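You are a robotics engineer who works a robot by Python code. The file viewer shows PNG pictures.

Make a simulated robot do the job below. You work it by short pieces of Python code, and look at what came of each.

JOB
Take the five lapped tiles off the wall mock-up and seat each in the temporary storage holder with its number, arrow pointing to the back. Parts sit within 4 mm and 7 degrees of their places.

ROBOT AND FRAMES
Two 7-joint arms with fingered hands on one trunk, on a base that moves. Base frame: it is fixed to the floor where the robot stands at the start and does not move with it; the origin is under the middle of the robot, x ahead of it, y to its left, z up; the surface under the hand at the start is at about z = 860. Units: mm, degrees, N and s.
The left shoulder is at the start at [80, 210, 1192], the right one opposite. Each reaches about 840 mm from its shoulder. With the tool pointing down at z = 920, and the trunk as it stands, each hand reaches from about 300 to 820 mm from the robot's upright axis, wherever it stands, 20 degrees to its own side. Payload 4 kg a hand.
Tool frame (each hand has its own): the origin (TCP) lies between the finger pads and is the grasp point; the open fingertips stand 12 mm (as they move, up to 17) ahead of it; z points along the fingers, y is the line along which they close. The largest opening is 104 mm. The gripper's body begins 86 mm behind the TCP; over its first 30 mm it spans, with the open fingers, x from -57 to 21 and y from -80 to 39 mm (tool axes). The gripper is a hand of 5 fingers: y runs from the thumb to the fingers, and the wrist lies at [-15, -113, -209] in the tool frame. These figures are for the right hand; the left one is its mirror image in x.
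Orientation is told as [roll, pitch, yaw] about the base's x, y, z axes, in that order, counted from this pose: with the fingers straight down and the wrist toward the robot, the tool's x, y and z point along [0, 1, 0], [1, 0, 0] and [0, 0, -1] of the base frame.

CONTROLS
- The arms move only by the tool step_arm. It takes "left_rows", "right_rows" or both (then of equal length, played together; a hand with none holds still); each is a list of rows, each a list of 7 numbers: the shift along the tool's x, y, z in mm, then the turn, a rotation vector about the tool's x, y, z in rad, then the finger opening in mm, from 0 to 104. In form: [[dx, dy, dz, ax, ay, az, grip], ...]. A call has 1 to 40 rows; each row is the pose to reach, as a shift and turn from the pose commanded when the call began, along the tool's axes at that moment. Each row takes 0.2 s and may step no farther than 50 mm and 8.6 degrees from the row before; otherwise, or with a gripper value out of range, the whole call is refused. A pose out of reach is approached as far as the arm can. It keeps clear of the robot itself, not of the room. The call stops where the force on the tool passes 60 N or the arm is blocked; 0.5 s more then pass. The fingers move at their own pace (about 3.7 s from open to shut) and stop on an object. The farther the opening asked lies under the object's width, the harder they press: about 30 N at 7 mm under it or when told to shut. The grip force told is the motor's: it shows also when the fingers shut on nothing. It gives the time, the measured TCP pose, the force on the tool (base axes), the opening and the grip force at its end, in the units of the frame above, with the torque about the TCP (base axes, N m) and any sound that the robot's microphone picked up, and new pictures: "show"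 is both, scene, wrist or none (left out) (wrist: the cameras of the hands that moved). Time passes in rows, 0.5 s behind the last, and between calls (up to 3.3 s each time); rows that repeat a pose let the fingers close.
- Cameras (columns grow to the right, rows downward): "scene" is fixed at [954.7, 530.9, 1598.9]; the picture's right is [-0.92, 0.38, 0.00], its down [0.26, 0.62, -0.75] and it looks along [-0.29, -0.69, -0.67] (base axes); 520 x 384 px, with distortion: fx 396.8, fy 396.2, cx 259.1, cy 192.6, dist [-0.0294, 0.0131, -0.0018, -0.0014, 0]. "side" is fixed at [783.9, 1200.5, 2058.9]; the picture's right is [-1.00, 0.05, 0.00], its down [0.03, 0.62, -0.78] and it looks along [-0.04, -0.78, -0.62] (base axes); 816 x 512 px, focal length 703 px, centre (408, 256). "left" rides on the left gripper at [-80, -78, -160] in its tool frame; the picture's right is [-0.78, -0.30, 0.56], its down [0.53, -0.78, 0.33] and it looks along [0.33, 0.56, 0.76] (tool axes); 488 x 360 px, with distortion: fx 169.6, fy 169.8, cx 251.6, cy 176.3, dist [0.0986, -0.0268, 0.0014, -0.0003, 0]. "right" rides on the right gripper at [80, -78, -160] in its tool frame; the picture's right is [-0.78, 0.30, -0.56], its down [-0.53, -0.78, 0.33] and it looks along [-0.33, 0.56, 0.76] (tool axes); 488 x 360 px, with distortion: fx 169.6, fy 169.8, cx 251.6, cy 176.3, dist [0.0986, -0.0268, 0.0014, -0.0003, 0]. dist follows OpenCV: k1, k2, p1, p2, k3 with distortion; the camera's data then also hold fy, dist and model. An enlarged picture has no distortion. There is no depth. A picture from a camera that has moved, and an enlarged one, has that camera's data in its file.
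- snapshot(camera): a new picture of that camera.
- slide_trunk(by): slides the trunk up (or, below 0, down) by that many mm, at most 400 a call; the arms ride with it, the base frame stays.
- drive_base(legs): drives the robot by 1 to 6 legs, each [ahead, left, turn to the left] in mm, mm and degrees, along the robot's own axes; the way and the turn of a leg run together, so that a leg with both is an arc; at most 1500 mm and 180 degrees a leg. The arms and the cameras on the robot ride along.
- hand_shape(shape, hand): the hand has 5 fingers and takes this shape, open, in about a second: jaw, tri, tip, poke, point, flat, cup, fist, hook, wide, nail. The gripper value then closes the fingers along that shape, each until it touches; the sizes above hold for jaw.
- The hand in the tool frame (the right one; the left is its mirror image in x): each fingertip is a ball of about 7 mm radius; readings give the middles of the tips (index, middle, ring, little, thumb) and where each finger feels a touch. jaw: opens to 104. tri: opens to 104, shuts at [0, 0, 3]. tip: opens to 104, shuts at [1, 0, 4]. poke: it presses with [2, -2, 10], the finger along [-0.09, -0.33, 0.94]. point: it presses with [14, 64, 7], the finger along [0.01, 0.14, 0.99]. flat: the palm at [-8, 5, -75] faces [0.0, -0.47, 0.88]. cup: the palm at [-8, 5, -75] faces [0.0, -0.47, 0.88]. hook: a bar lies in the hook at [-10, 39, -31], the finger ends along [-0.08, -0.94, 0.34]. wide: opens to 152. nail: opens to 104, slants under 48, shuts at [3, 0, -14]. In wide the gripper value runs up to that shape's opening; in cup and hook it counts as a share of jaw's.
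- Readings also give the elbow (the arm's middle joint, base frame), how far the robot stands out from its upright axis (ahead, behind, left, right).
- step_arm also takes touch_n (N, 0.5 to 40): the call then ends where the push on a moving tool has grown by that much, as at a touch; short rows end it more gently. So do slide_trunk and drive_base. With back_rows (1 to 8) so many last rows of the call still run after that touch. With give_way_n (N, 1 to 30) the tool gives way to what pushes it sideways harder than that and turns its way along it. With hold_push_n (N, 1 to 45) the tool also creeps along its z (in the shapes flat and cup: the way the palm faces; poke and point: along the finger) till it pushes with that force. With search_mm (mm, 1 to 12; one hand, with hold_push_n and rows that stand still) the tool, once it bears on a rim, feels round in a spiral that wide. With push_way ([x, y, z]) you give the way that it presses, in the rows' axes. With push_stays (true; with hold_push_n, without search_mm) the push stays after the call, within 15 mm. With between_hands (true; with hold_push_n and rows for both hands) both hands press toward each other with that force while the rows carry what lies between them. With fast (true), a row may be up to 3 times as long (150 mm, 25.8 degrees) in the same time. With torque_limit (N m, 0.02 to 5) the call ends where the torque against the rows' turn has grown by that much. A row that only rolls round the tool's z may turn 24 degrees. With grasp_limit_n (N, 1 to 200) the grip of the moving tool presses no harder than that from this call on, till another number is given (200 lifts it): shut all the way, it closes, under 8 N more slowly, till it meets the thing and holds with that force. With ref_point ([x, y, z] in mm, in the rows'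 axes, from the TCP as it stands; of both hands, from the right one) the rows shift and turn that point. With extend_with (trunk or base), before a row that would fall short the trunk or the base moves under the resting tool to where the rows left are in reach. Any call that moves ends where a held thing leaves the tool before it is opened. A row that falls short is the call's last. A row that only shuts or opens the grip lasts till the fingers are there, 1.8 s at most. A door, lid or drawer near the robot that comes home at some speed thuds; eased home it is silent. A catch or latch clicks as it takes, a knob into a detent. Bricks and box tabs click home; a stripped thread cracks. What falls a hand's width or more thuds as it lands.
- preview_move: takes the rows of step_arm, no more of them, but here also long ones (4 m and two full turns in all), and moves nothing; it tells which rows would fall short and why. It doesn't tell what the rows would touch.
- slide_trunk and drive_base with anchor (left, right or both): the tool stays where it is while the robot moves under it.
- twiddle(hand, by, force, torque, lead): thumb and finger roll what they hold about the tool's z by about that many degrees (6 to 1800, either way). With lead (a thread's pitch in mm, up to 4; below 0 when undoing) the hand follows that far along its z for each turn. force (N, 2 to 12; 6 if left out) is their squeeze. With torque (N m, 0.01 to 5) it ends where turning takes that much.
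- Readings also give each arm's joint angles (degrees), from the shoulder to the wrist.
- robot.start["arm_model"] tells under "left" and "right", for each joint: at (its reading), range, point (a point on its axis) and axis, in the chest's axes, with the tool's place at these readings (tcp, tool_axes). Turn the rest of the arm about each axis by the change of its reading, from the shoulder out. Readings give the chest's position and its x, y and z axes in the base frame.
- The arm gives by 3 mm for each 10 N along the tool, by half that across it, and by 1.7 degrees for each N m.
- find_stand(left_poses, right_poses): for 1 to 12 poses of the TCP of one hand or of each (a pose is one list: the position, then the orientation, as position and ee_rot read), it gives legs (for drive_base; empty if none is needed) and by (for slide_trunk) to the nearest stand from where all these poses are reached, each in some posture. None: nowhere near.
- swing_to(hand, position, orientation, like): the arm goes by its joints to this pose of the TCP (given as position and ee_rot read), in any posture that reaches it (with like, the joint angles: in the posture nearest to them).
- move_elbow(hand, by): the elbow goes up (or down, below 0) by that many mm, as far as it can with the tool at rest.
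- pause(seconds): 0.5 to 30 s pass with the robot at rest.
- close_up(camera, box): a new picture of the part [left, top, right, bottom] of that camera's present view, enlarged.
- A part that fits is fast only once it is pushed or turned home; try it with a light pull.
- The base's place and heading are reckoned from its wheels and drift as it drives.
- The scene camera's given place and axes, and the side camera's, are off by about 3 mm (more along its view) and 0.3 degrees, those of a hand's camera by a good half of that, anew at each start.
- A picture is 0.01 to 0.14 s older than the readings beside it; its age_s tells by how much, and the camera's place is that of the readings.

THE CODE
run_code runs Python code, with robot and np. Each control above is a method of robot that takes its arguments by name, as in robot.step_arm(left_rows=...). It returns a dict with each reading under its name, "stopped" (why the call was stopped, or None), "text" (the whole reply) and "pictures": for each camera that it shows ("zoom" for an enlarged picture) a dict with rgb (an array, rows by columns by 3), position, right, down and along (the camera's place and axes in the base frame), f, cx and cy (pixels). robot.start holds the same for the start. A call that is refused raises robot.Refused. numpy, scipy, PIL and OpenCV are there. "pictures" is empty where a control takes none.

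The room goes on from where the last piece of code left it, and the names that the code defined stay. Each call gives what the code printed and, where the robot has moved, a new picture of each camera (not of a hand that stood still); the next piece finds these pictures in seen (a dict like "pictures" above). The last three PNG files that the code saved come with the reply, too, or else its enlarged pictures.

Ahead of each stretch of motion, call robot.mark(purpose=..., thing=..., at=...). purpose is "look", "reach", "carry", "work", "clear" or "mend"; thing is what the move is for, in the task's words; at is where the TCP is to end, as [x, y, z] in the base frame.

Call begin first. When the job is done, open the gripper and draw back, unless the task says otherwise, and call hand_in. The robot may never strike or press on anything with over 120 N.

Request:
begin()

```text
The code runs in /workdir/runs/start0.
time_s: 0.0
left_position: [574.4, 143.2, 1226.0]
left_ee_rot: [0.0, 0.1, 0.0]
left_wrist_force: [-0.1, 1.0, -0.1]
left_torque: [-0.01, 0.01, -0.03]
left_opening: 103.7
left_gripper_force: 0.1
left_shape: jaw
left_fingertips: [[-5.9, 58.3, 3.3], [10.4, 59.7, 3.5], [27.8, 59.2, 0.0], [42.7, 57.0, -18.9], [-0.5, -58.9, 1.5]]
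left_joint angles: [-26.3, 89.5, 26.2, 75.1, -40.8, -115.6, -17.1]
left_elbow: [345.0, 67.3, 1171.4]
right_position: [548.2, -223.9, 1162.2]
right_ee_rot: [0.1, 0.1, 0.1]
right_wrist_force: [-1.0, 0.1, 0.6]
right_torque: [0.03, -0.03, 0.01]
right_opening: 103.6
right_gripper_force: 0.0
right_shape: jaw
right_fingertips: [[5.5, 58.2, 2.4], [-11.1, 59.2, 3.9], [-27.6, 58.6, -0.6], [-43.1, 56.5, -19.1], [-0.4, -58.9, 1.9]]
right_joint angles: [-23.1, 81.0, 35.8, 90.1, -41.8, -115.6, -32.8]
right_elbow: [343.9, -84.2, 1130.0]
trunk travel left (down, up): [-567.0, 273.0]
robot x, y, heading: [-2.9, 3.5, 0.1]
stands out: [651.0, 270.0, 296.0, 295.0]
chest position: [3.4, 0.3, 1192.6]
chest axes: [[1.0, 0.0, -0.0033], [0.0, 1.0, 0.0002], [0.0033, -0.0002, 1.0]]
at 0 s; pictures: scene, right, left, side
```

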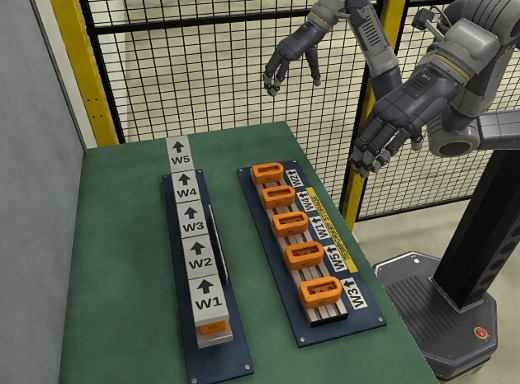

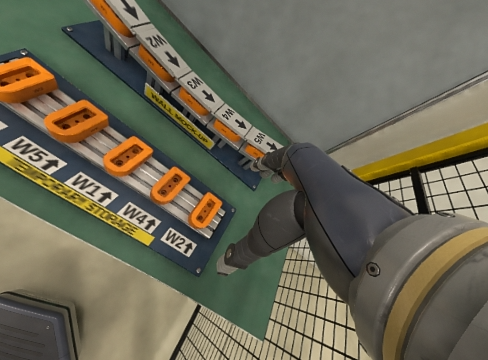

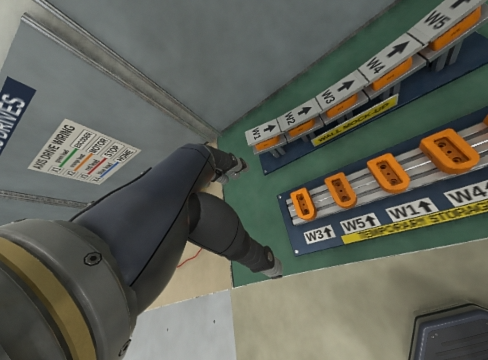

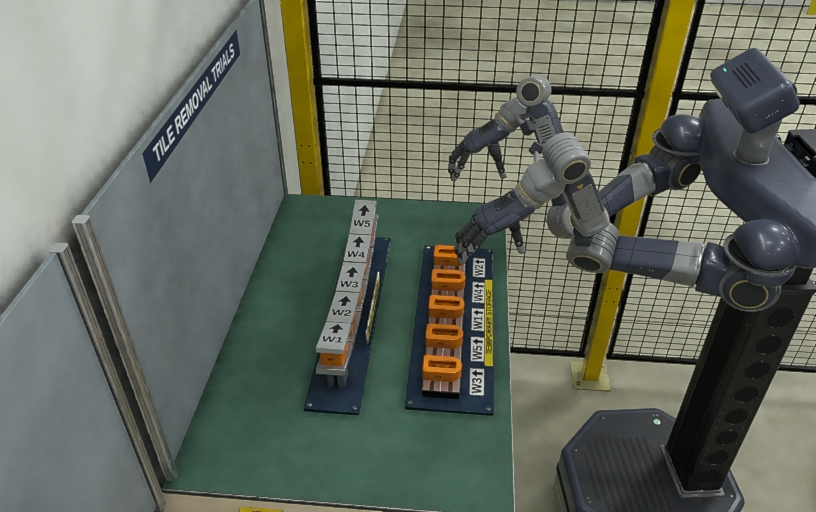

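```python
from PIL import Image
import cv2
print(robot.start.keys())
for k,v in robot.start['pictures'].items():
    print(k,{a:b for a,b in v.items() if a!='rgb'})
print(robot.start['arm_model'])
z1=robot.close_up(camera='scene',box=[140,120,400,384])
z2=robot.close_up(camera='side',box=[290,180,530,430])
print(z1['text']); print({a:b for a,b in z1['pictures']['zoom'].items() if a!='rgb'}, z1['pictures']['zoom']['rgb'].shape)
```

```text
dict_keys(['stopped', 'text', 'time_s', 'left_position', 'left_ee_rot', 'left_wrist_force', 'left_torque', 'left_opening', 'left_gripper_force', 'left_shape', 'left_fingertips', 'left_joint angles', 'left_elbow', 'right_position', 'right_ee_rot', 'right_wrist_force', 'right_torque', 'right_opening', 'right_gripper_force', 'right_shape', 'right_fingertips', 'right_joint angles', 'right_elbow', 'trunk travel left (down, up)', 'robot x, y, heading', 'stands out', 'chest position', 'chest axes', 'pictures', 'arm_model'])
scene {'position': array([ 954.7,  530.9, 1598.9]), 'right': array([-0.923 ,  0.3849,  0.    ]), 'down': array([ 0.2565,  0.6151, -0.7455]), 'along': array([-0.2869, -0.6881, -0.6665]), 'f': 396.8, 'cx': 259.1, 'cy': 192.6, 'fy': 396.2, 'dist': array([-0.0294,  0.0131, -0.0018, -0.0014,  0.    ]), 'model': 'radial', 'age_s': 0.067}
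right {'position': array([ 471. , -144. , 1323.3]), 'right': array([ 0.296 , -0.7764,  0.5566]), 'down': array([-0.7771, -0.5345, -0.3324]), 'along': array([ 0.5556, -0.3341, -0.7614]), 'f': 169.6, 'cx': 251.6, 'cy': 176.3, 'fy': 169.8, 'dist': array([ 0.0986, -0.0268,  0.0014, -0.0003,  0.    ]), 'model': 'radial', 'age_s': 0.017}
left {'position': array([ 496. ,   64.9, 1384.9]), 'right': array([-0.2974, -0.7763, -0.5556]), 'down': array([-0.7766,  0.5353, -0.3323]), 'along': array([ 0.5554,  0.3327, -0.7621]), 'f': 169.6, 'cx': 251.6, 'cy': 176.3, 'fy': 169.8, 'dist': array([ 0.0986, -0.0268,  0.0014, -0.0003,  0.    ]), 'model': 'radial', 'age_s': 0.036}
side {'position': array([ 783.9, 1200.5, 2058.9]), 'right': array([-0.9988,  0.048 ,  0.    ]), 'down': array([ 0.0299,  0.6223, -0.7822]), 'along': array([-0.0375, -0.7813, -0.623 ]), 'f': 703.4, 'cx': 408.0, 'cy': 256.0, 'age_s': 0.083}
{'left': {'at': [-26.29, 89.49, 26.18, 75.06, -40.81, -115.58, -17.05], 'range': [[-107.0, 107.0], [-66.0, 124.0], [-147.0, 147.0], [2.0, 147.0], [-164.0, 164.0], [-115.0, 115.0], [-172.0, 172.0]], 'point': [[75.9, 210.2, 70.3], [76.1, 210.2, 0.3], [156.8, 170.4, -0.2], [341.1, 69.5, -19.4], [365.5, 105.5, 68.5], [452.0, 159.5, 245.1], [494.4, 159.5, 189.5]], 'axis': [[-0.0033, 0.0002, 1.0], [-0.4429, -0.8966, -0.0013], [-0.8966, 0.4429, 0.006], [-0.3954, -0.8063, 0.44], [-0.4241, -0.2647, -0.8661], [0.2332, -0.956, 0.178], [-0.6061, 0.0002, 0.7954]], 'slides': [False, False, False, False, False, False, False], 'tcp': [566.6, 144.4, 36.5], 'tool_axes': [[0.0, 1.0, -0.0002], [1.0, 0.0, 0.0054], [0.0054, -0.0002, -1.0]]}, 'right': {'at': [-23.06, 81.03, 35.78, 90.12, -41.84, -115.57, -32.85], 'range': [[-107.0, 107.0], [-66.0, 124.0], [-147.0, 147.0], [2.0, 147.0], [-164.0, 164.0], [-115.0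, 115.0], [-172.0, 172.0]], 'point': [[75.9, -209.8, 70.4], [76.1, -209.8, 0.4], [157.9, -175.0, -13.4], [342.0, -84.0, -61.6], [356.6, -138.6, 18.5], [426.1, -238.4, 182.3], [468.6, -238.4, 126.6]], 'axis': [[0.0033, -0.0002, -1.0], [0.3916, -0.9201, 0.0014], [0.9094, 0.3868, -0.1531], [0.2357, -0.7823, -0.5766], [0.3409, -0.489, 0.8029], [-0.4315, -0.8402, -0.3285], [0.6062, -0.0004, -0.7953]], 'slides': [False, False, False, False, False, False, False], 'tcp': [540.7, -223.5, -26.3], 'tool_axes': [[0.0002, 1.0, -0.0003], [1.0, -0.0002, 0.0055], [0.0055, -0.0003, -1.0]]}}
1.44 times; it has an f, cx and cy of its own
{'position': array([ 954.7,  530.9, 1598.9]), 'right': array([-0.923 ,  0.3849,  0.    ]), 'down': array([ 0.2565,  0.6151, -0.7455]), 'along': array([-0.2869, -0.6881, -0.6665]), 'f': 572.0, 'cx': 243.5, 'cy': 105.0, 'age_s': 0.067} (385, 520, 3)
at 0 s; pictures: 002_zoom.png, 003_zoom.png
```

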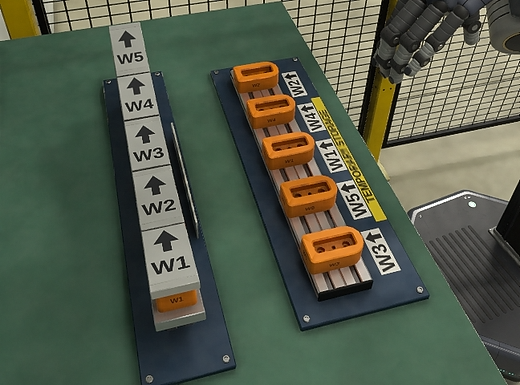

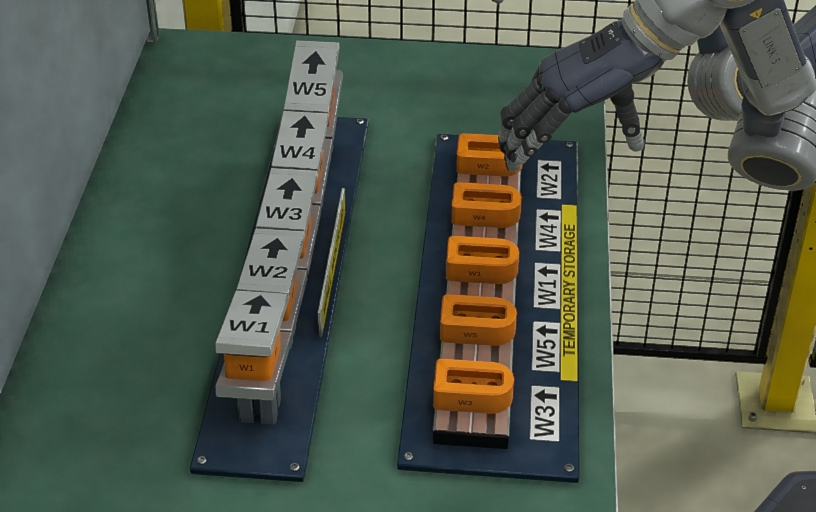

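```python
def zoom(cam,box,name=None):
    z=robot.close_up(camera=cam,box=box)['pictures']['zoom']
    if name: Image.fromarray(z['rgb']).save(name)
    return z
a=zoom('side',[300,300,400,400],'a.png')
b=zoom('right',[60,0,200,110],'b.png')
c=zoom('right',[170,70,300,190],'c.png')
```

```text
at 0 s; pictures: a.png, b.png, c.png
```

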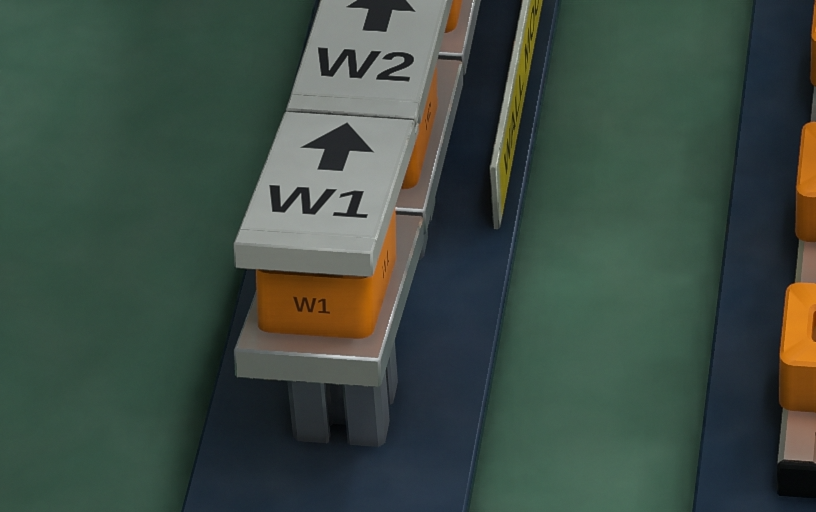

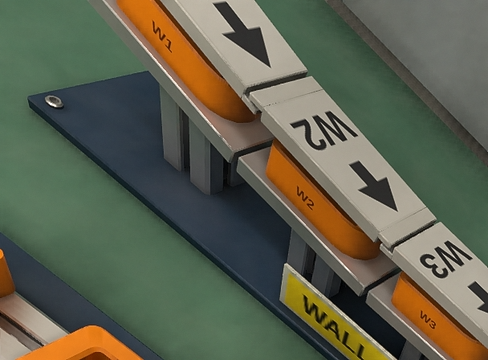

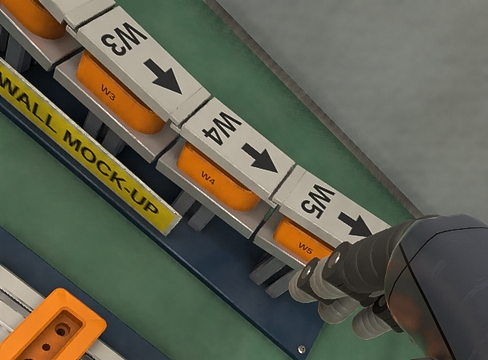

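```python
def grid(ims,name,cols=2):
    h=max(i.shape[0] for i in ims); w=max(i.shape[1] for i in ims)
    rows=(len(ims)+cols-1)//cols
    G=np.zeros((rows*h,cols*w,3),np.uint8)
    for k,i in enumerate(ims):
        G[(k//cols)*h:(k//cols)*h+i.shape[0],(k%cols)*w:(k%cols)*w+i.shape[1]]=i
    Image.fromarray(G).save(name)
def zc(cam,c,s):
    return zoom(cam,[c[0]-s,c[1]-s*0.74,c[0]+s,c[1]+s*0.74])
Zr=[zc('right',c,28) for c in [(137,28),(175,72),(219,108),(246,131)]]
grid([cv2.resize(z['rgb'],None,fx=1.5,fy=1.5,interpolation=cv2.INTER_CUBIC) for z in Zr],'a.png')
Zl=[zc('left',c,28) for c in [(280,126),(318,107),(365,82),(420,45)]]
grid([cv2.resize(z['rgb'],None,fx=1.5,fy=1.5,interpolation=cv2.INTER_CUBIC) for z in Zl],'b.png')
c=zoom('left',[235,0,488,187]); Image.fromarray(cv2.resize(c['rgb'],None,fx=2,fy=2,interpolation=cv2.INTER_CUBIC)).save('c.png')
```

```text
at 0 s; pictures: a.png, b.png, c.png
```

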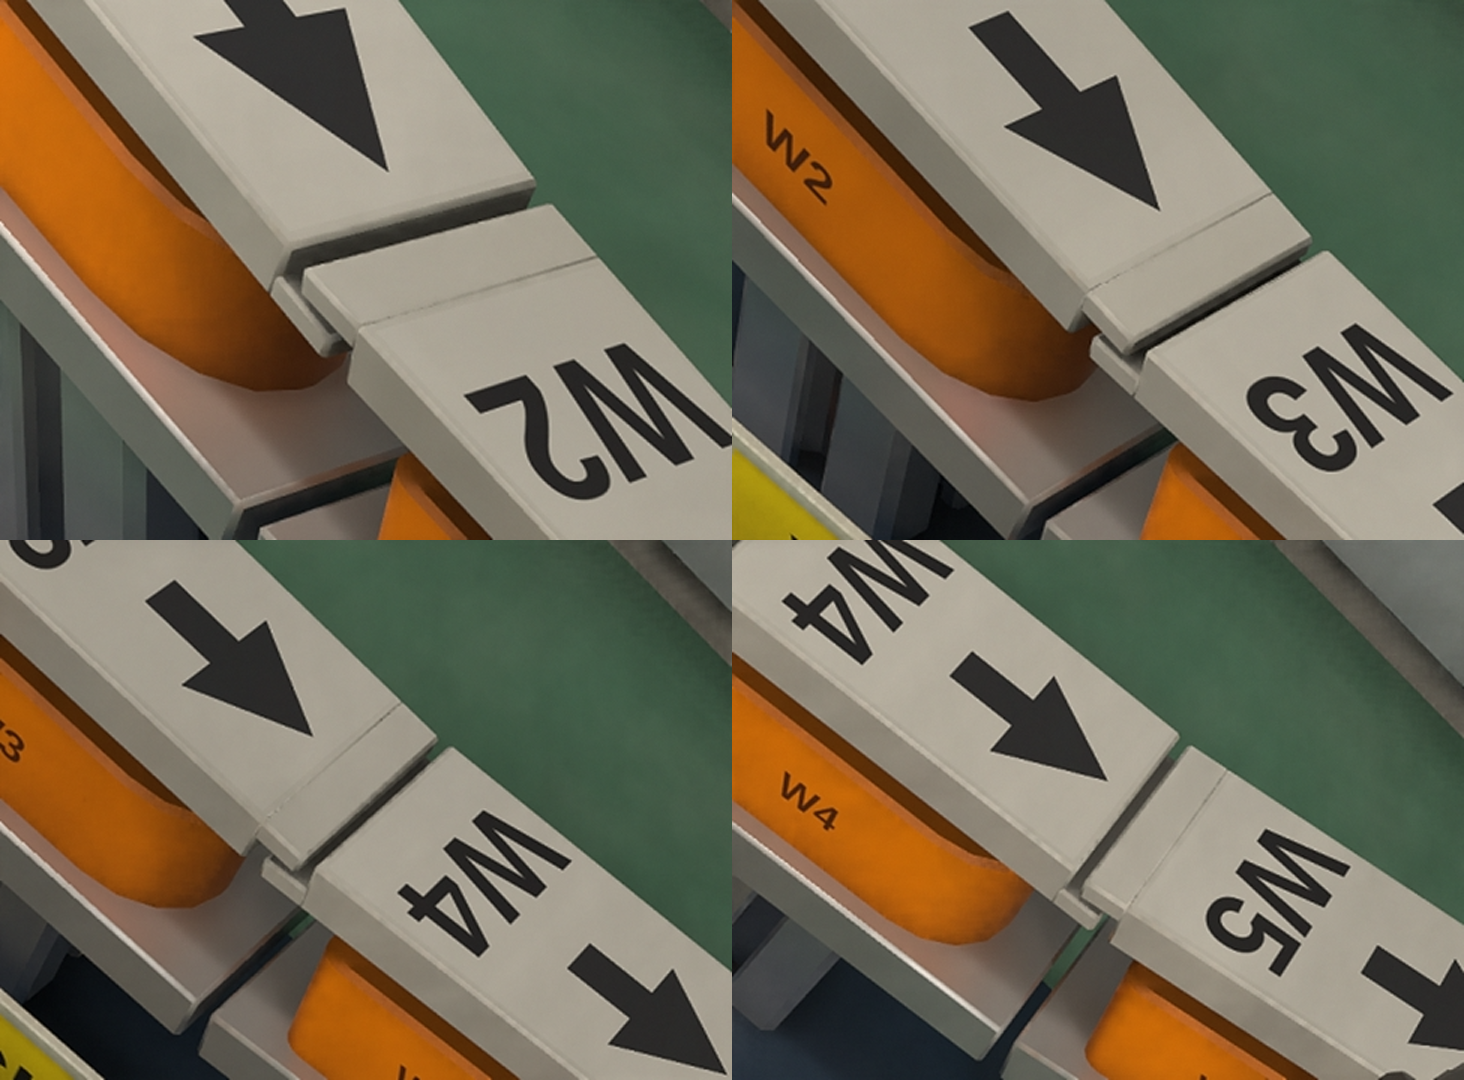

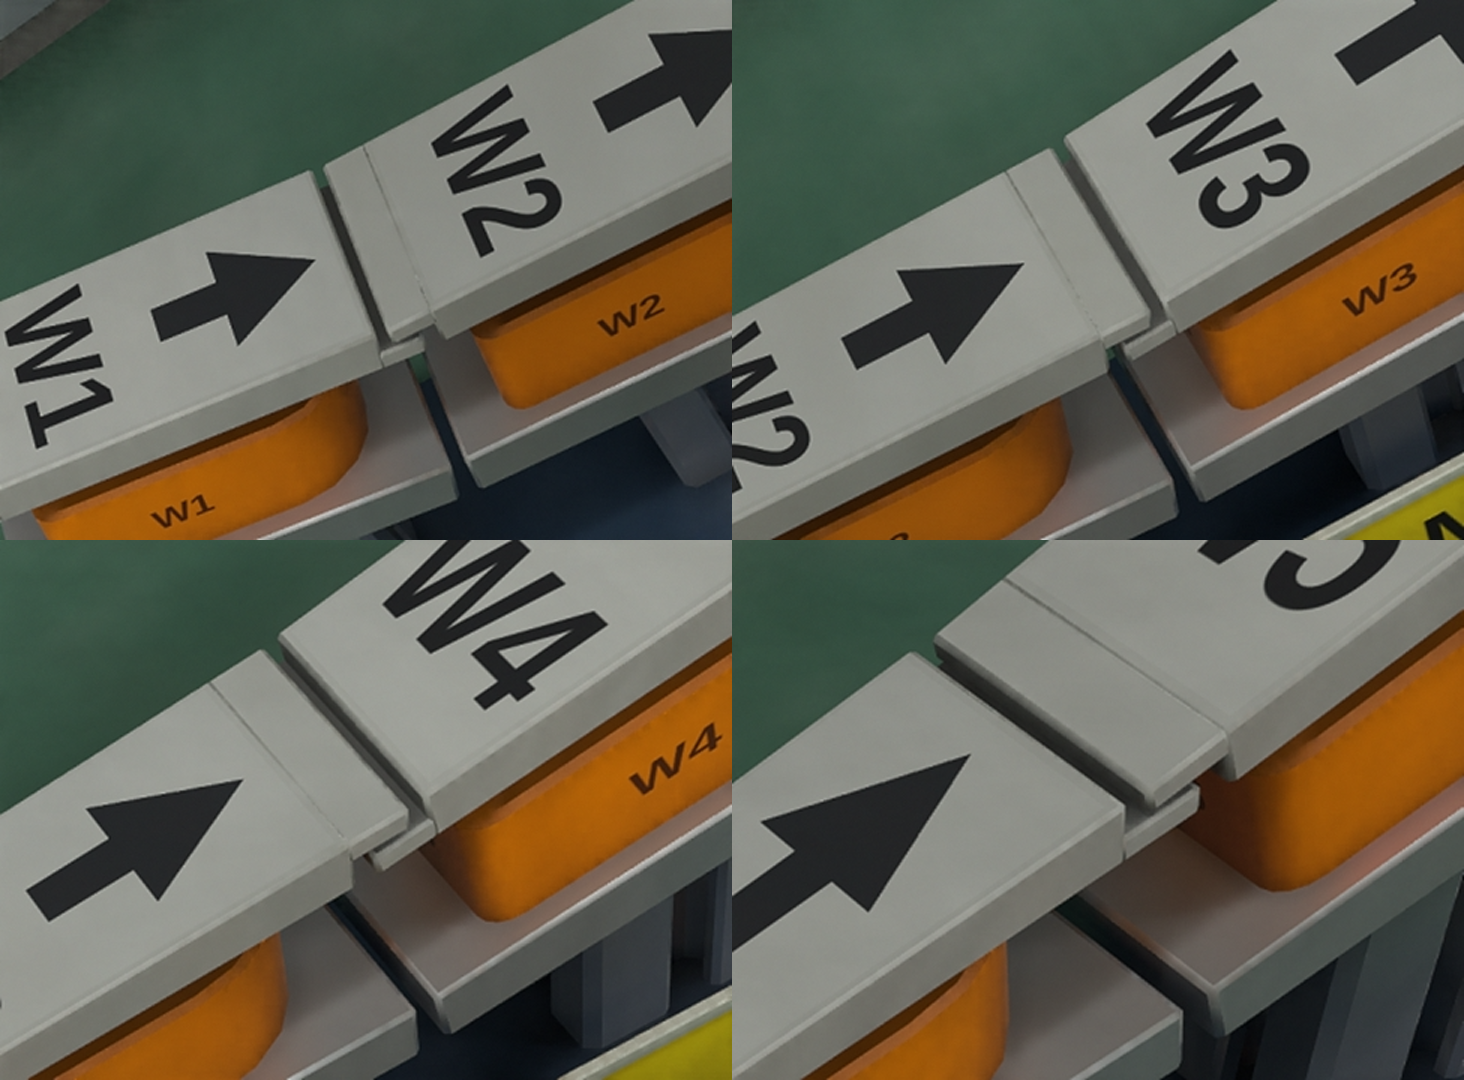

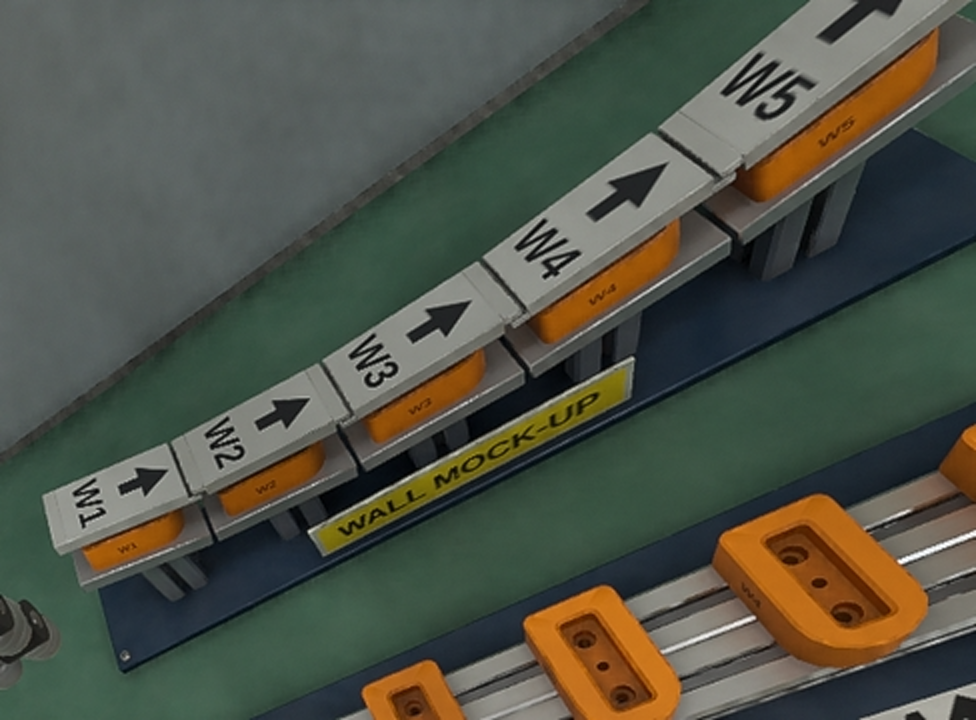

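```python
def up(z,s=1.5): return cv2.resize(z['rgb'],None,fx=s,fy=s,interpolation=cv2.INTER_CUBIC)
Hr=[zc('right',c,s) for c,s in [((45,82),45),((77,120),42),((127,157),36),((170,186),30),((206,210),28)]]
grid([up(z) for z in Hr[1:]],'a.png')
Hl=[zc('left',c,s) for c,s in [((303,204),28),((340,191),28),((388,174),32),((448,153),38)]]
grid([up(z) for z in Hl],'b.png')
c=zoom('right',[0,40,260,290]); Image.fromarray(up(c,2.5)).save('c.png')
```

```text
at 0 s; pictures: a.png, b.png, c.png
```

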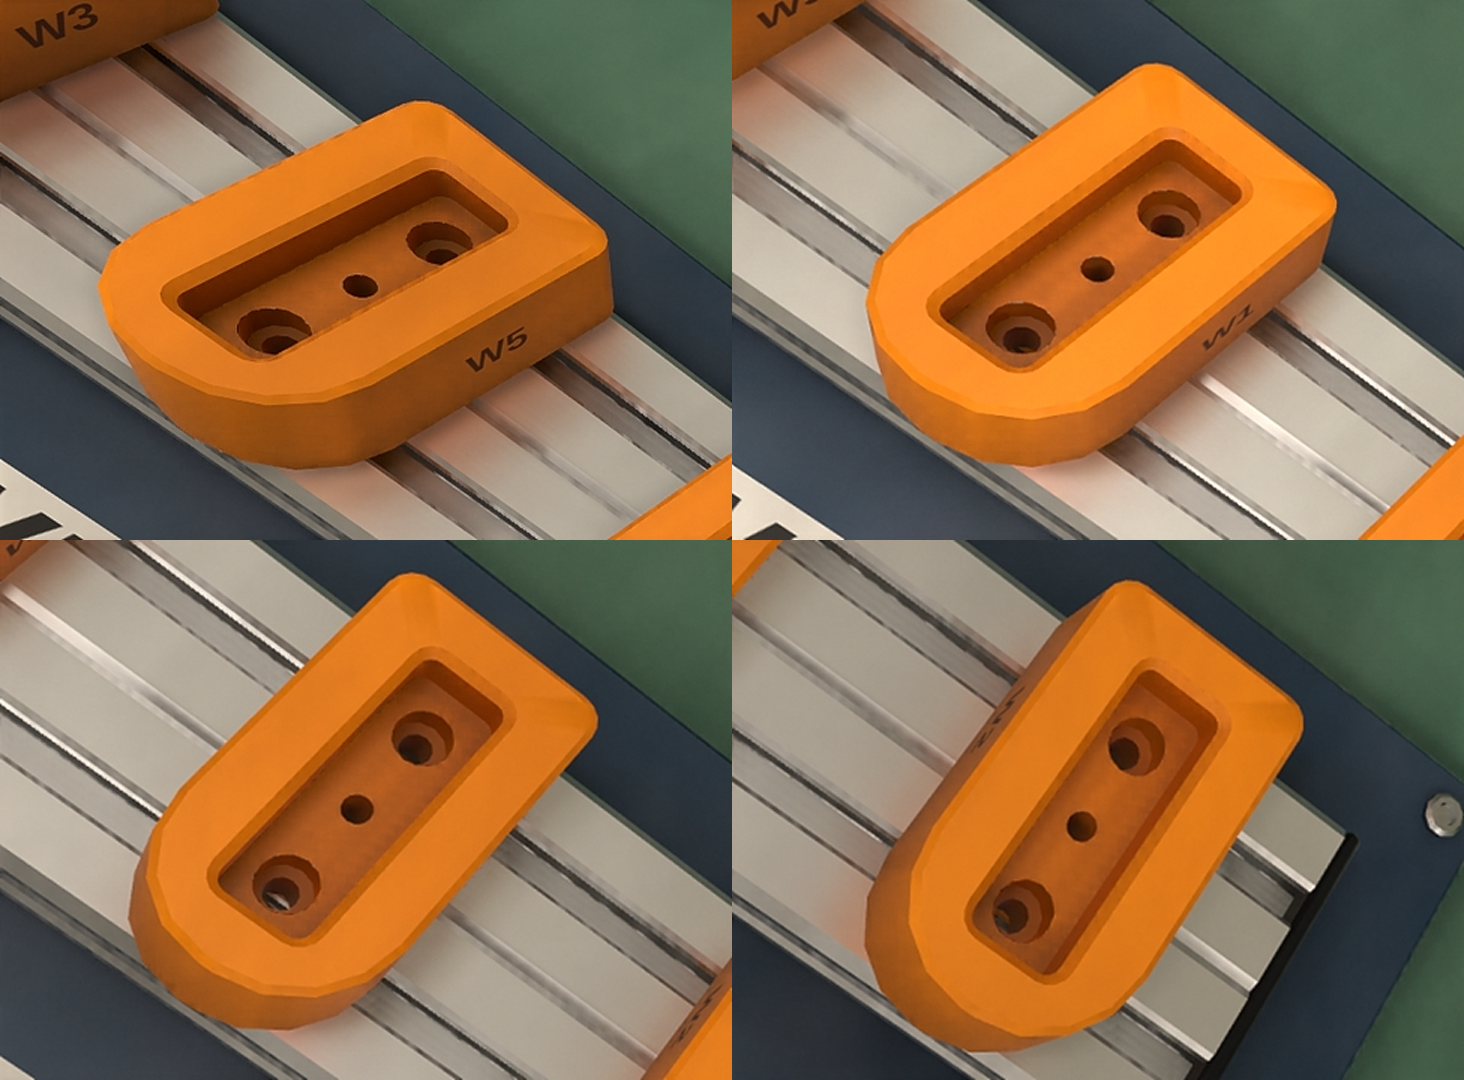

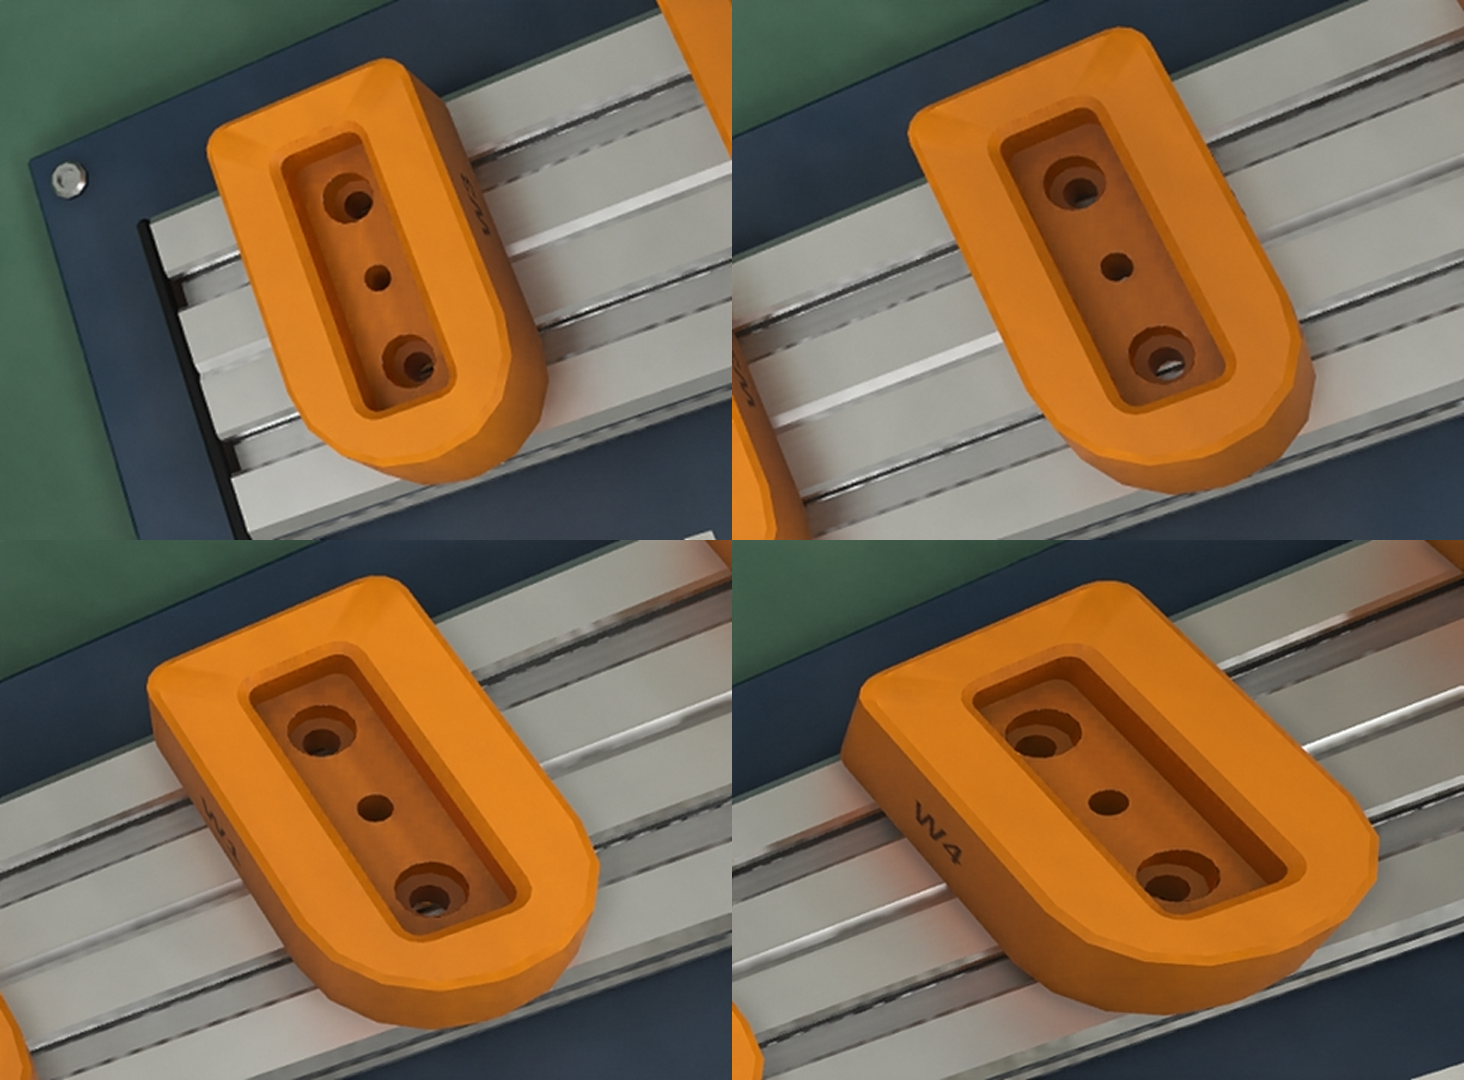

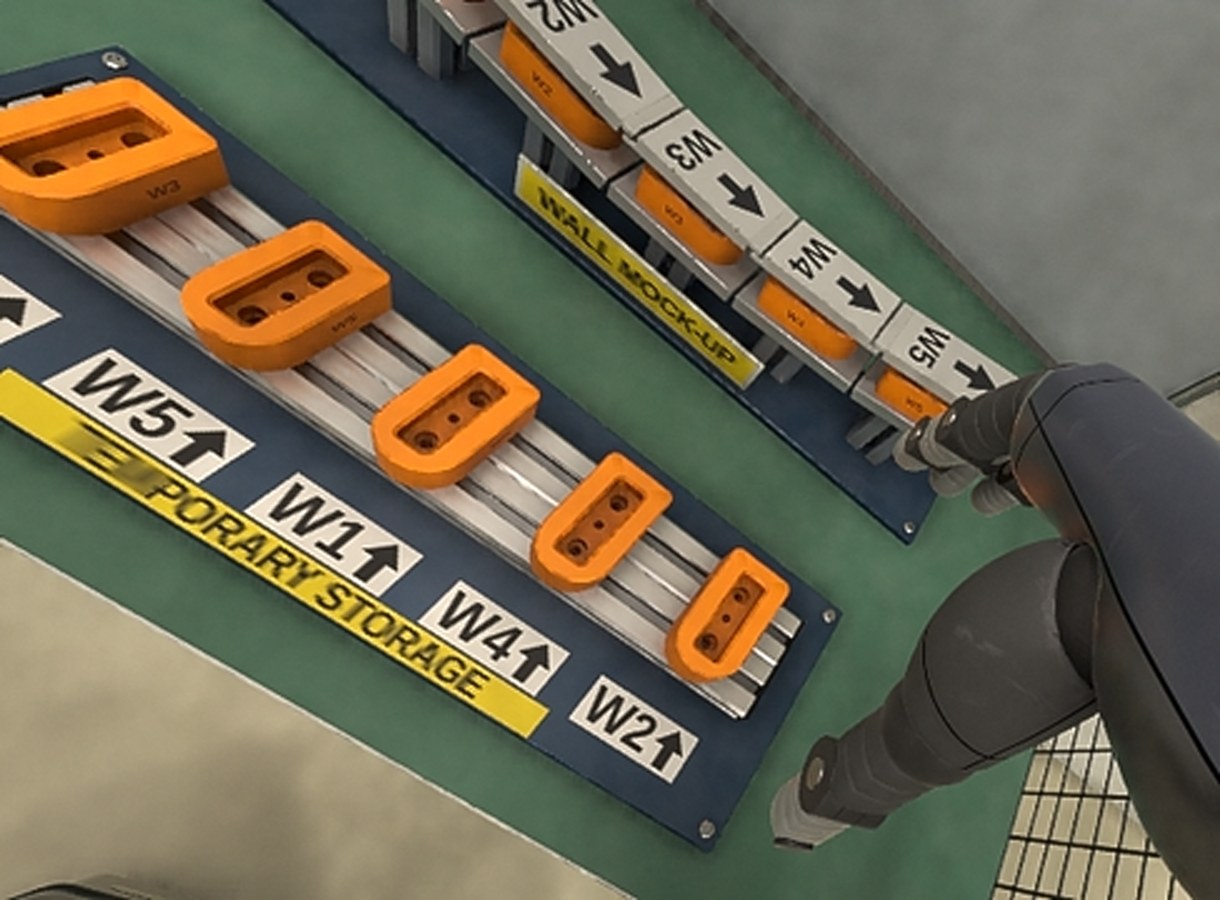

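```python
np.set_printoptions(precision=2,suppress=True,linewidth=150)
def ray(z,u,v):
    if 'dist' in z:
        K=np.array([[z['f'],0,z['cx']],[0,z['fy'],z['cy']],[0,0,1]])
        x,y=cv2.undistortPoints(np.array([[[u,v]]],float),K,z['dist'])[0,0]
    else:
        x=(u-z['cx'])/z['f']; y=(v-z['cy'])/z['f']
    d=z['along']+x*z['right']+y*z['down']
    return np.array(z['position'],float),d/np.linalg.norm(d)
def proj(z,P):
    P=np.atleast_2d(P)-z['position']
    X=P@z['right'];Y=P@z['down'];Z=P@z['along']
    x=X/Z;y=Y/Z
    if 'dist' in z:
        k1,k2,p1,p2,k3=z['dist'];r2=x*x+y*y;s=1+k1*r2+k2*r2*r2
        x,y=x*s+2*p1*x*y+p2*(r2+2*x*x),y*s+p1*(r2+2*y*y)+2*p2*x*y
    return np.c_[z['cx']+z['f']*x,z['cy']+z.get('fy',z['f'])*y]
def tri(rs):
    A=np.zeros((3,3));b=np.zeros(3)
    for o,d in rs:
        M=np.eye(3)-np.outer(d,d);A+=M;b+=M@o
    p=np.linalg.solve(A,b)
    return p,[round(float(np.linalg.norm(np.cross(p-o,d))),2) for o,d in rs]
def gr(Z,u,v,s=1.5,w=732,h=540,off=0):
    k=int(u//w)+2*int(v//h)
    return ray(Z[k+off],((u%w)+.5)/s-.5,((v%h)+.5)/s-.5)
print({a:b for a,b in Zr[0].items() if a!='rgb'},Zr[0]['rgb'].shape)
pairs={'W1 end far':((533,181),(312,171)),'W1 end near':((291,248),(380,338)),'W2 st far':((551,205),(325,166)),'W2 st near':((305,268),(392,331)),
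'W2 end far':((1309,238),(1052,149)),'W2 end near':((1126,336),(1147,315)),'W3 st far':((1325,252),(1066,136)),'W3 st near':((1148,353),(1168,302)),
'W3 end far':((436,739),(263,650)),'W3 end near':((299,859),(406,819)),'W4 st far':((451,747),(280,634)),'W4 st near':((315,872),(428,803)),
'W4 end far':((1178,736),(915,653)),'W4 end near':((1068,876),(1123,809)),'W5 st far':((1190,746),(936,636)),'W5 st near':((1085,886),(1152,792))}
for k,(r,l) in pairs.items():
    print(k,*tri([gr(Zr,*r),gr(Zl,*l)]))
for k,(r,l) in {'H5':((360,286),(1116,267)),'H1':((1097,269),(375,808)),'H4':((357,809),(1108,802))}.items():
    print(k,*tri([gr(Hr,*r,off=1),gr(Hl,*l)]))
```

```text
{'position': array([ 471. , -144. , 1323.3]), 'right': array([ 0.3 , -0.78,  0.56]), 'down': array([-0.78, -0.53, -0.33]), 'along': array([ 0.56, -0.33, -0.76]), 'f': 1576.0, 'cx': 1234.8, 'cy': 1463.8, 'age_s': 0.017} (360, 488, 3)
W1 end far [911.55  88.02 993.53] [0.26, 0.26]
W1 end near [856.47  94.91 993.2 ] [0.48, 0.48]
W2 st far [912.47  85.   991.39] [0.22, 0.22]
W2 st near [856.05  92.01 992.62] [0.12, 0.12]
W2 end far [894.23 -28.74 979.28] [0.41, 0.41]
W2 end near [839.62 -20.49 979.2 ] [0.19, 0.19]
W3 st far [894.53 -32.4  979.2 ] [0.66, 0.66]
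W3 st near [839.04 -25.   979.57] [0.01, 0.01]
W3 end far [ 879.   -136.48  980.19] [0.61, 0.61]
W3 end near [ 824.   -128.35  979.81] [0.06, 0.06]
W4 st far [ 878.79 -139.89  981.21] [0.56, 0.56]
W4 st near [ 823.62 -132.24  980.2 ] [0.04, 0.04]
W4 end far [ 864.48 -232.9   993.68] [0.51, 0.51]
W4 end near [ 810.06 -225.17  992.72] [1.19, 1.19]
W5 st far [ 864.71 -236.48  993.55] [0.6, 0.6]
W5 st near [ 809.75 -229.07  993.1 ] [0.7, 0.7]
H5 [646.21  55.12 907.95] [0.51, 0.51]
H1 [631.9  -44.25 909.85] [0.39, 0.39]
H4 [ 617.89 -142.88  911.35] [0.19, 0.19]
at 0 s; pictures: none, as the robot has not moved
```

```python
S0=robot.start['pictures']
def zat(cam,P,s,pic=None):
    pic=pic or S0[cam]
    c=proj(pic,np.array(P,float))[0]
    H,W=pic['rgb'].shape[:2]
    a=H/W
    box=[c[0]-s,c[1]-s*a,c[0]+s,c[1]+s*a]
    dx=max(0,-box[0])-max(0,box[2]-W); dy=max(0,-box[1])-max(0,box[3]-H)
    box=[box[0]+dx,box[1]+dy,box[2]+dx,box[3]+dy]
    return zoom(cam,[float(b) for b in box])
Tc={1:[891,140,1006],2:[875,32,986],3:[859,-80,980],4:[844,-182,987],5:[830,-285,1006]}
Hc={3:[660,154,918],5:[646,55,918],1:[632,-44,918],4:[618,-143,918],2:[604,-242,918]}
ZT={};ZH={}
for k,P in Tc.items():
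    ZT['scene',k]=zat('scene',P,48); ZT['side',k]=zat('side',P,60)
    ZT['left',k]=zat('left',P,50 if k>3 else 40); ZT['right',k]=zat('right',P,50 if k<3 else 40)
for k,P in Hc.items():
    ZH['scene',k]=zat('scene',P,43); ZH['side',k]=zat('side',P,60)
    ZH['left',k]=zat('left',P,40); ZH['right',k]=zat('right',P,45)
grid([ZT['scene',k]['rgb'] for k in Tc],'a.png',3)
grid([ZH['scene',k]['rgb'] for k in Hc],'b.png',3)
grid([ZT[c,k]['rgb'] for c in ['left','right'] for k in [1,3,5]],'c.png',3)
```

```text
at 0 s; pictures: a.png, b.png, c.png
```

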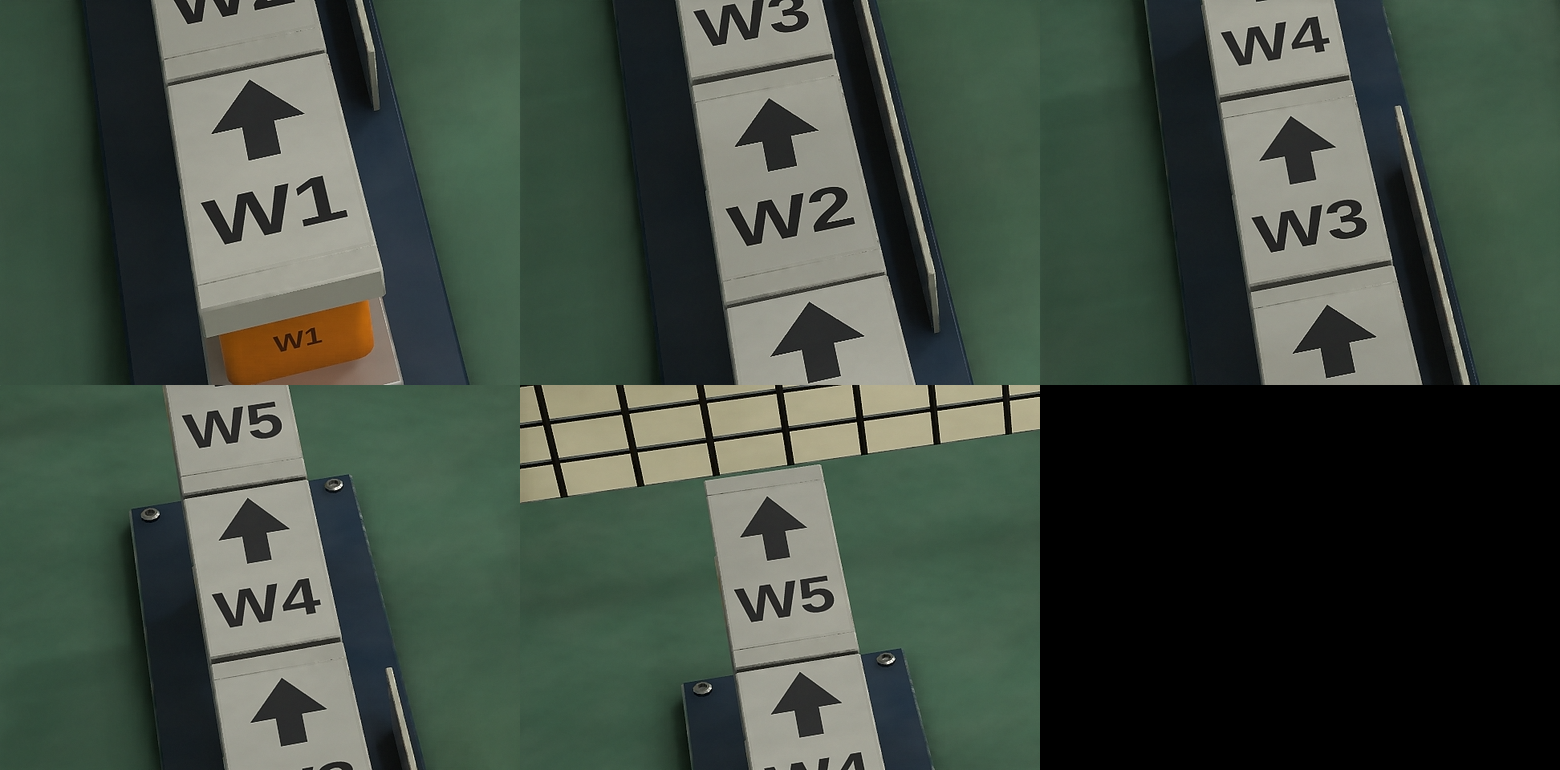

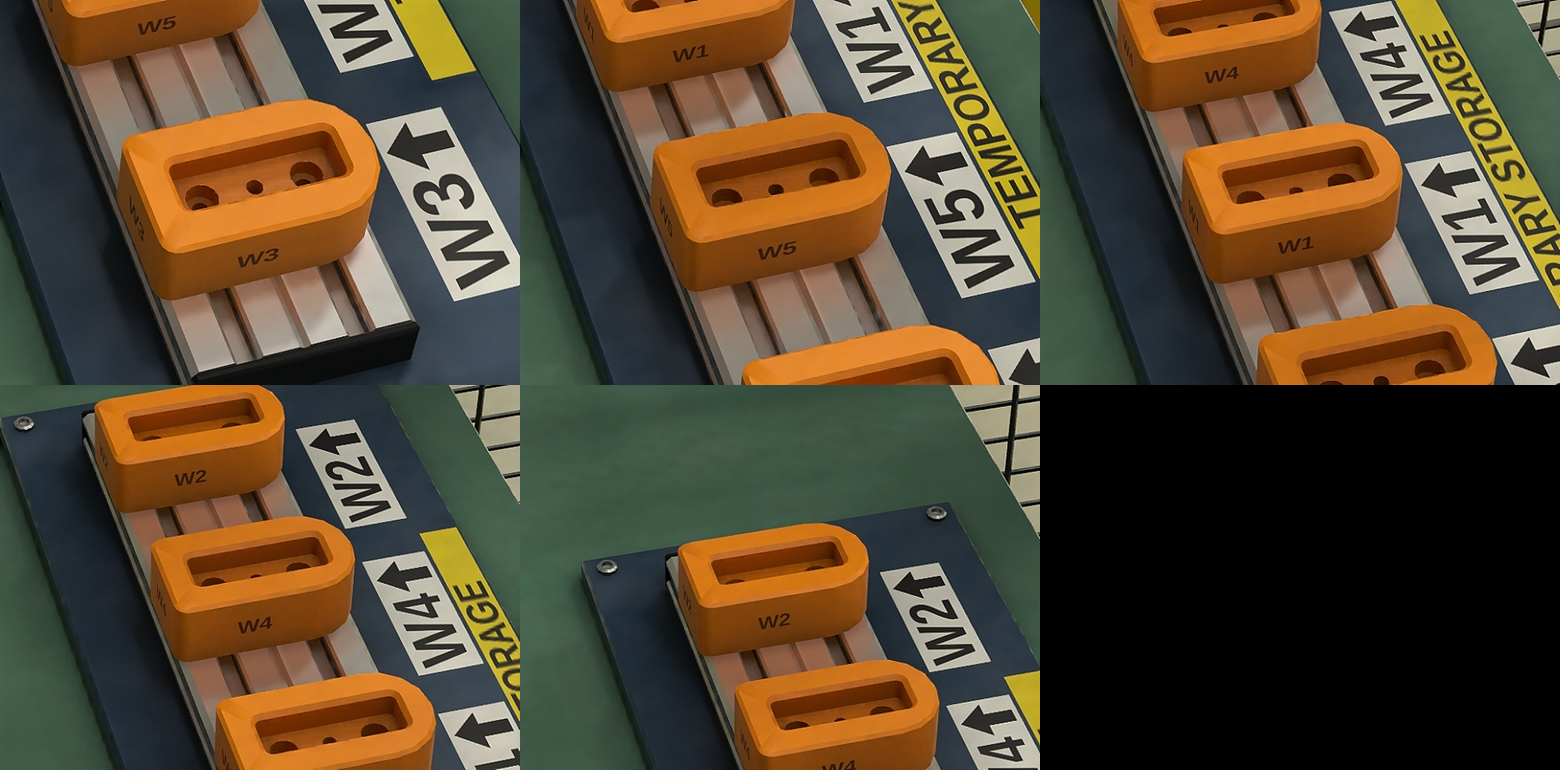

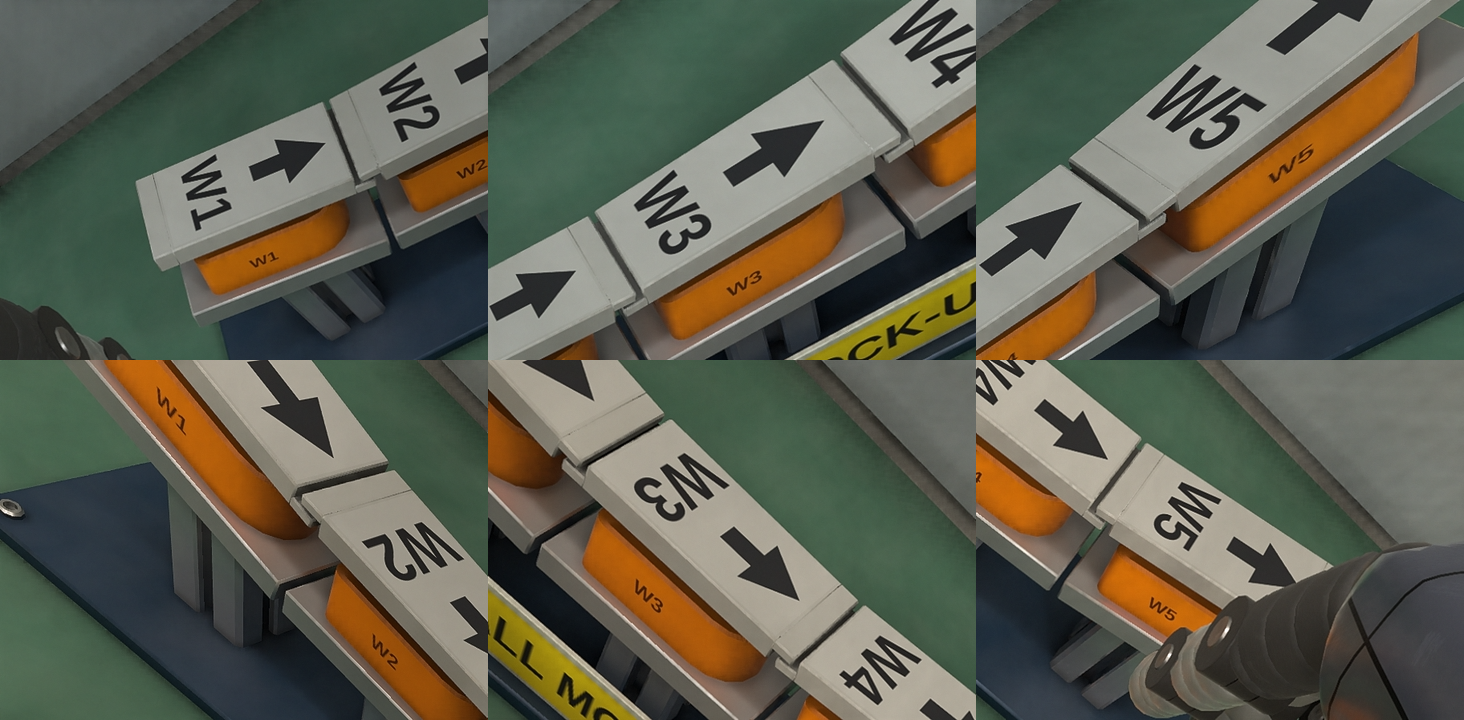

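```python
from scipy import ndimage as ndi
from scipy.optimize import least_squares
from scipy.spatial.transform import Rotation as Rot
def gray(z): return z['rgb'].astype(float).mean(2)
def refine_poly(g,V,w=3.0):
    n=len(V);L=[]
    for i in range(n):
        a,b=V[i],V[(i+1)%n];d=b-a;l=np.linalg.norm(d);d=d/l;nn=np.array([-d[1],d[0]])
        pts=[]
        for t in np.linspace(.22,.78,14):
            p=a+d*l*t;s=np.linspace(-w,w,41)
            q=p+s[:,None]*nn
            v=ndi.map_coordinates(g,[q[:,1],q[:,0]],order=1,mode='nearest')
            m=(v[:4].mean()+v[-4:].mean())/2
            k=np.where(np.diff(np.sign(v-m))!=0)[0]
            if len(k)==0: continue
            k=k[np.argmin(abs(k-20))];s0=s[k]+(m-v[k])/(v[k+1]-v[k])*(s[1]-s[0])
            pts.append(p+s0*nn)
        pts=np.array(pts);c=pts.mean(0);u,_,vt=np.linalg.svd(pts-c);L.append((vt[1],vt[1]@c))
    return np.array([np.linalg.solve(np.array([L[i-1][0],L[i][0]]),[L[i-1][1],L[i][1]]) for i in range(n)])
def arrows(z,thr=75,amin=150):
    g=gray(z);m=(cv2.GaussianBlur(g,(0,0),.7)<thr).astype(np.uint8)
    cs,_=cv2.findContours(m,cv2.RETR_LIST,cv2.CHAIN_APPROX_NONE);out=[]
    for c in cs:
        A=cv2.contourArea(c)
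        if A<amin or A>40000: continue
        if c[:,0,0].min()<2 or c[:,0,1].min()<2 or c[:,0,0].max()>g.shape[1]-3 or c[:,0,1].max()>g.shape[0]-3: continue
        for e in [.015,.02,.025,.03,.012]:
            V=cv2.approxPolyDP(c,e*cv2.arcLength(c,True),True)[:,0].astype(float)
            if len(V)==7: break
        if len(V)!=7: continue
        cr=lambda a,b:a[0]*b[1]-a[1]*b[0]
        if sum(cr(V[i-1],V[i]) for i in range(7))<0: V=V[::-1]
        cc=[cr(V[i]-V[i-1],V[(i+1)%7]-V[i])<0 for i in range(7)]
        if sum(cc)!=2: continue
        t=[i for i in range(7) if cc[(i+2)%7] and cc[(i-2)%7]]
        if not t: continue
        V=np.roll(V,-t[0],0)
        try: V=refine_poly(g,refine_poly(g,V),2.2)
        except Exception as e: continue
        out.append(V)
    return out
obs={}
for (cam,k),z in ZT.items():
    P=np.array(Tc[k])+np.array([-3,-22,0]);c=proj(z,P)[0]
    A=arrows(z)
    A=[V for V in A if np.linalg.norm(V.mean(0)-c)<45]
    print(cam,k,len(A),end='; ')
    if A:
        for j in range(7): obs.setdefault(('T',k,j),[]).append((cam,z,A[0][j]))
print()
for key,o in obs.items():
    if key[2] in(0,1,6): print(key,*tri([ray(z,*uv) for c,z,uv in o]))
```

```text
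scene 1 1; side 1 1; left 1 1; right 1 0; scene 2 1; side 2 1; left 2 1; right 2 1; scene 3 1; side 3 1; left 3 1; right 3 1; scene 4 1; side 4 1; left 4 1; right 4 1; scene 5 1; side 5 1; left 5 0; right 5 0; 
('T', 1, 0) [ 881.68   96.63 1000.45] [3.24, 2.51, 0.91]
('T', 1, 1) [ 869.38  120.87 1006.  ] [3.22, 2.46, 0.98]
('T', 1, 6) [ 900.16  116.64 1006.12] [3.15, 2.44, 0.9]
('T', 2, 0) [867.07 -10.03 984.67] [3.25, 2.18, 1.36, 0.94]
('T', 2, 1) [854.85  14.69 987.44] [3.27, 2.14, 1.43, 0.94]
('T', 2, 6) [885.79  10.49 987.48] [3.22, 2.17, 1.44, 1.0]
('T', 3, 0) [ 852.29 -116.84  983.21] [3.15, 2.13, 1.04, 0.98]
('T', 3, 1) [840.06 -91.88 983.14] [3.22, 2.19, 1.08, 0.91]
('T', 3, 6) [871.06 -96.14 983.21] [3.14, 2.12, 1.11, 1.0]
('T', 4, 0) [ 837.59 -222.86  995.05] [3.11, 2.11, 0.76, 1.12]
('T', 4, 1) [ 825.36 -198.08  992.22] [3.11, 2.12, 0.75, 1.07]
('T', 4, 6) [ 856.24 -202.33  992.3 ] [3.01, 2.01, 0.84, 1.12]
('T', 5, 0) [ 823.29 -326.42 1020.57] [2.52, 2.52]
('T', 5, 1) [ 810.99 -303.07 1014.36] [2.45, 2.45]
('T', 5, 6) [ 841.98 -306.8  1014.65] [2.52, 2.52]
at 0 s; pictures: none, as the robot has not moved
```

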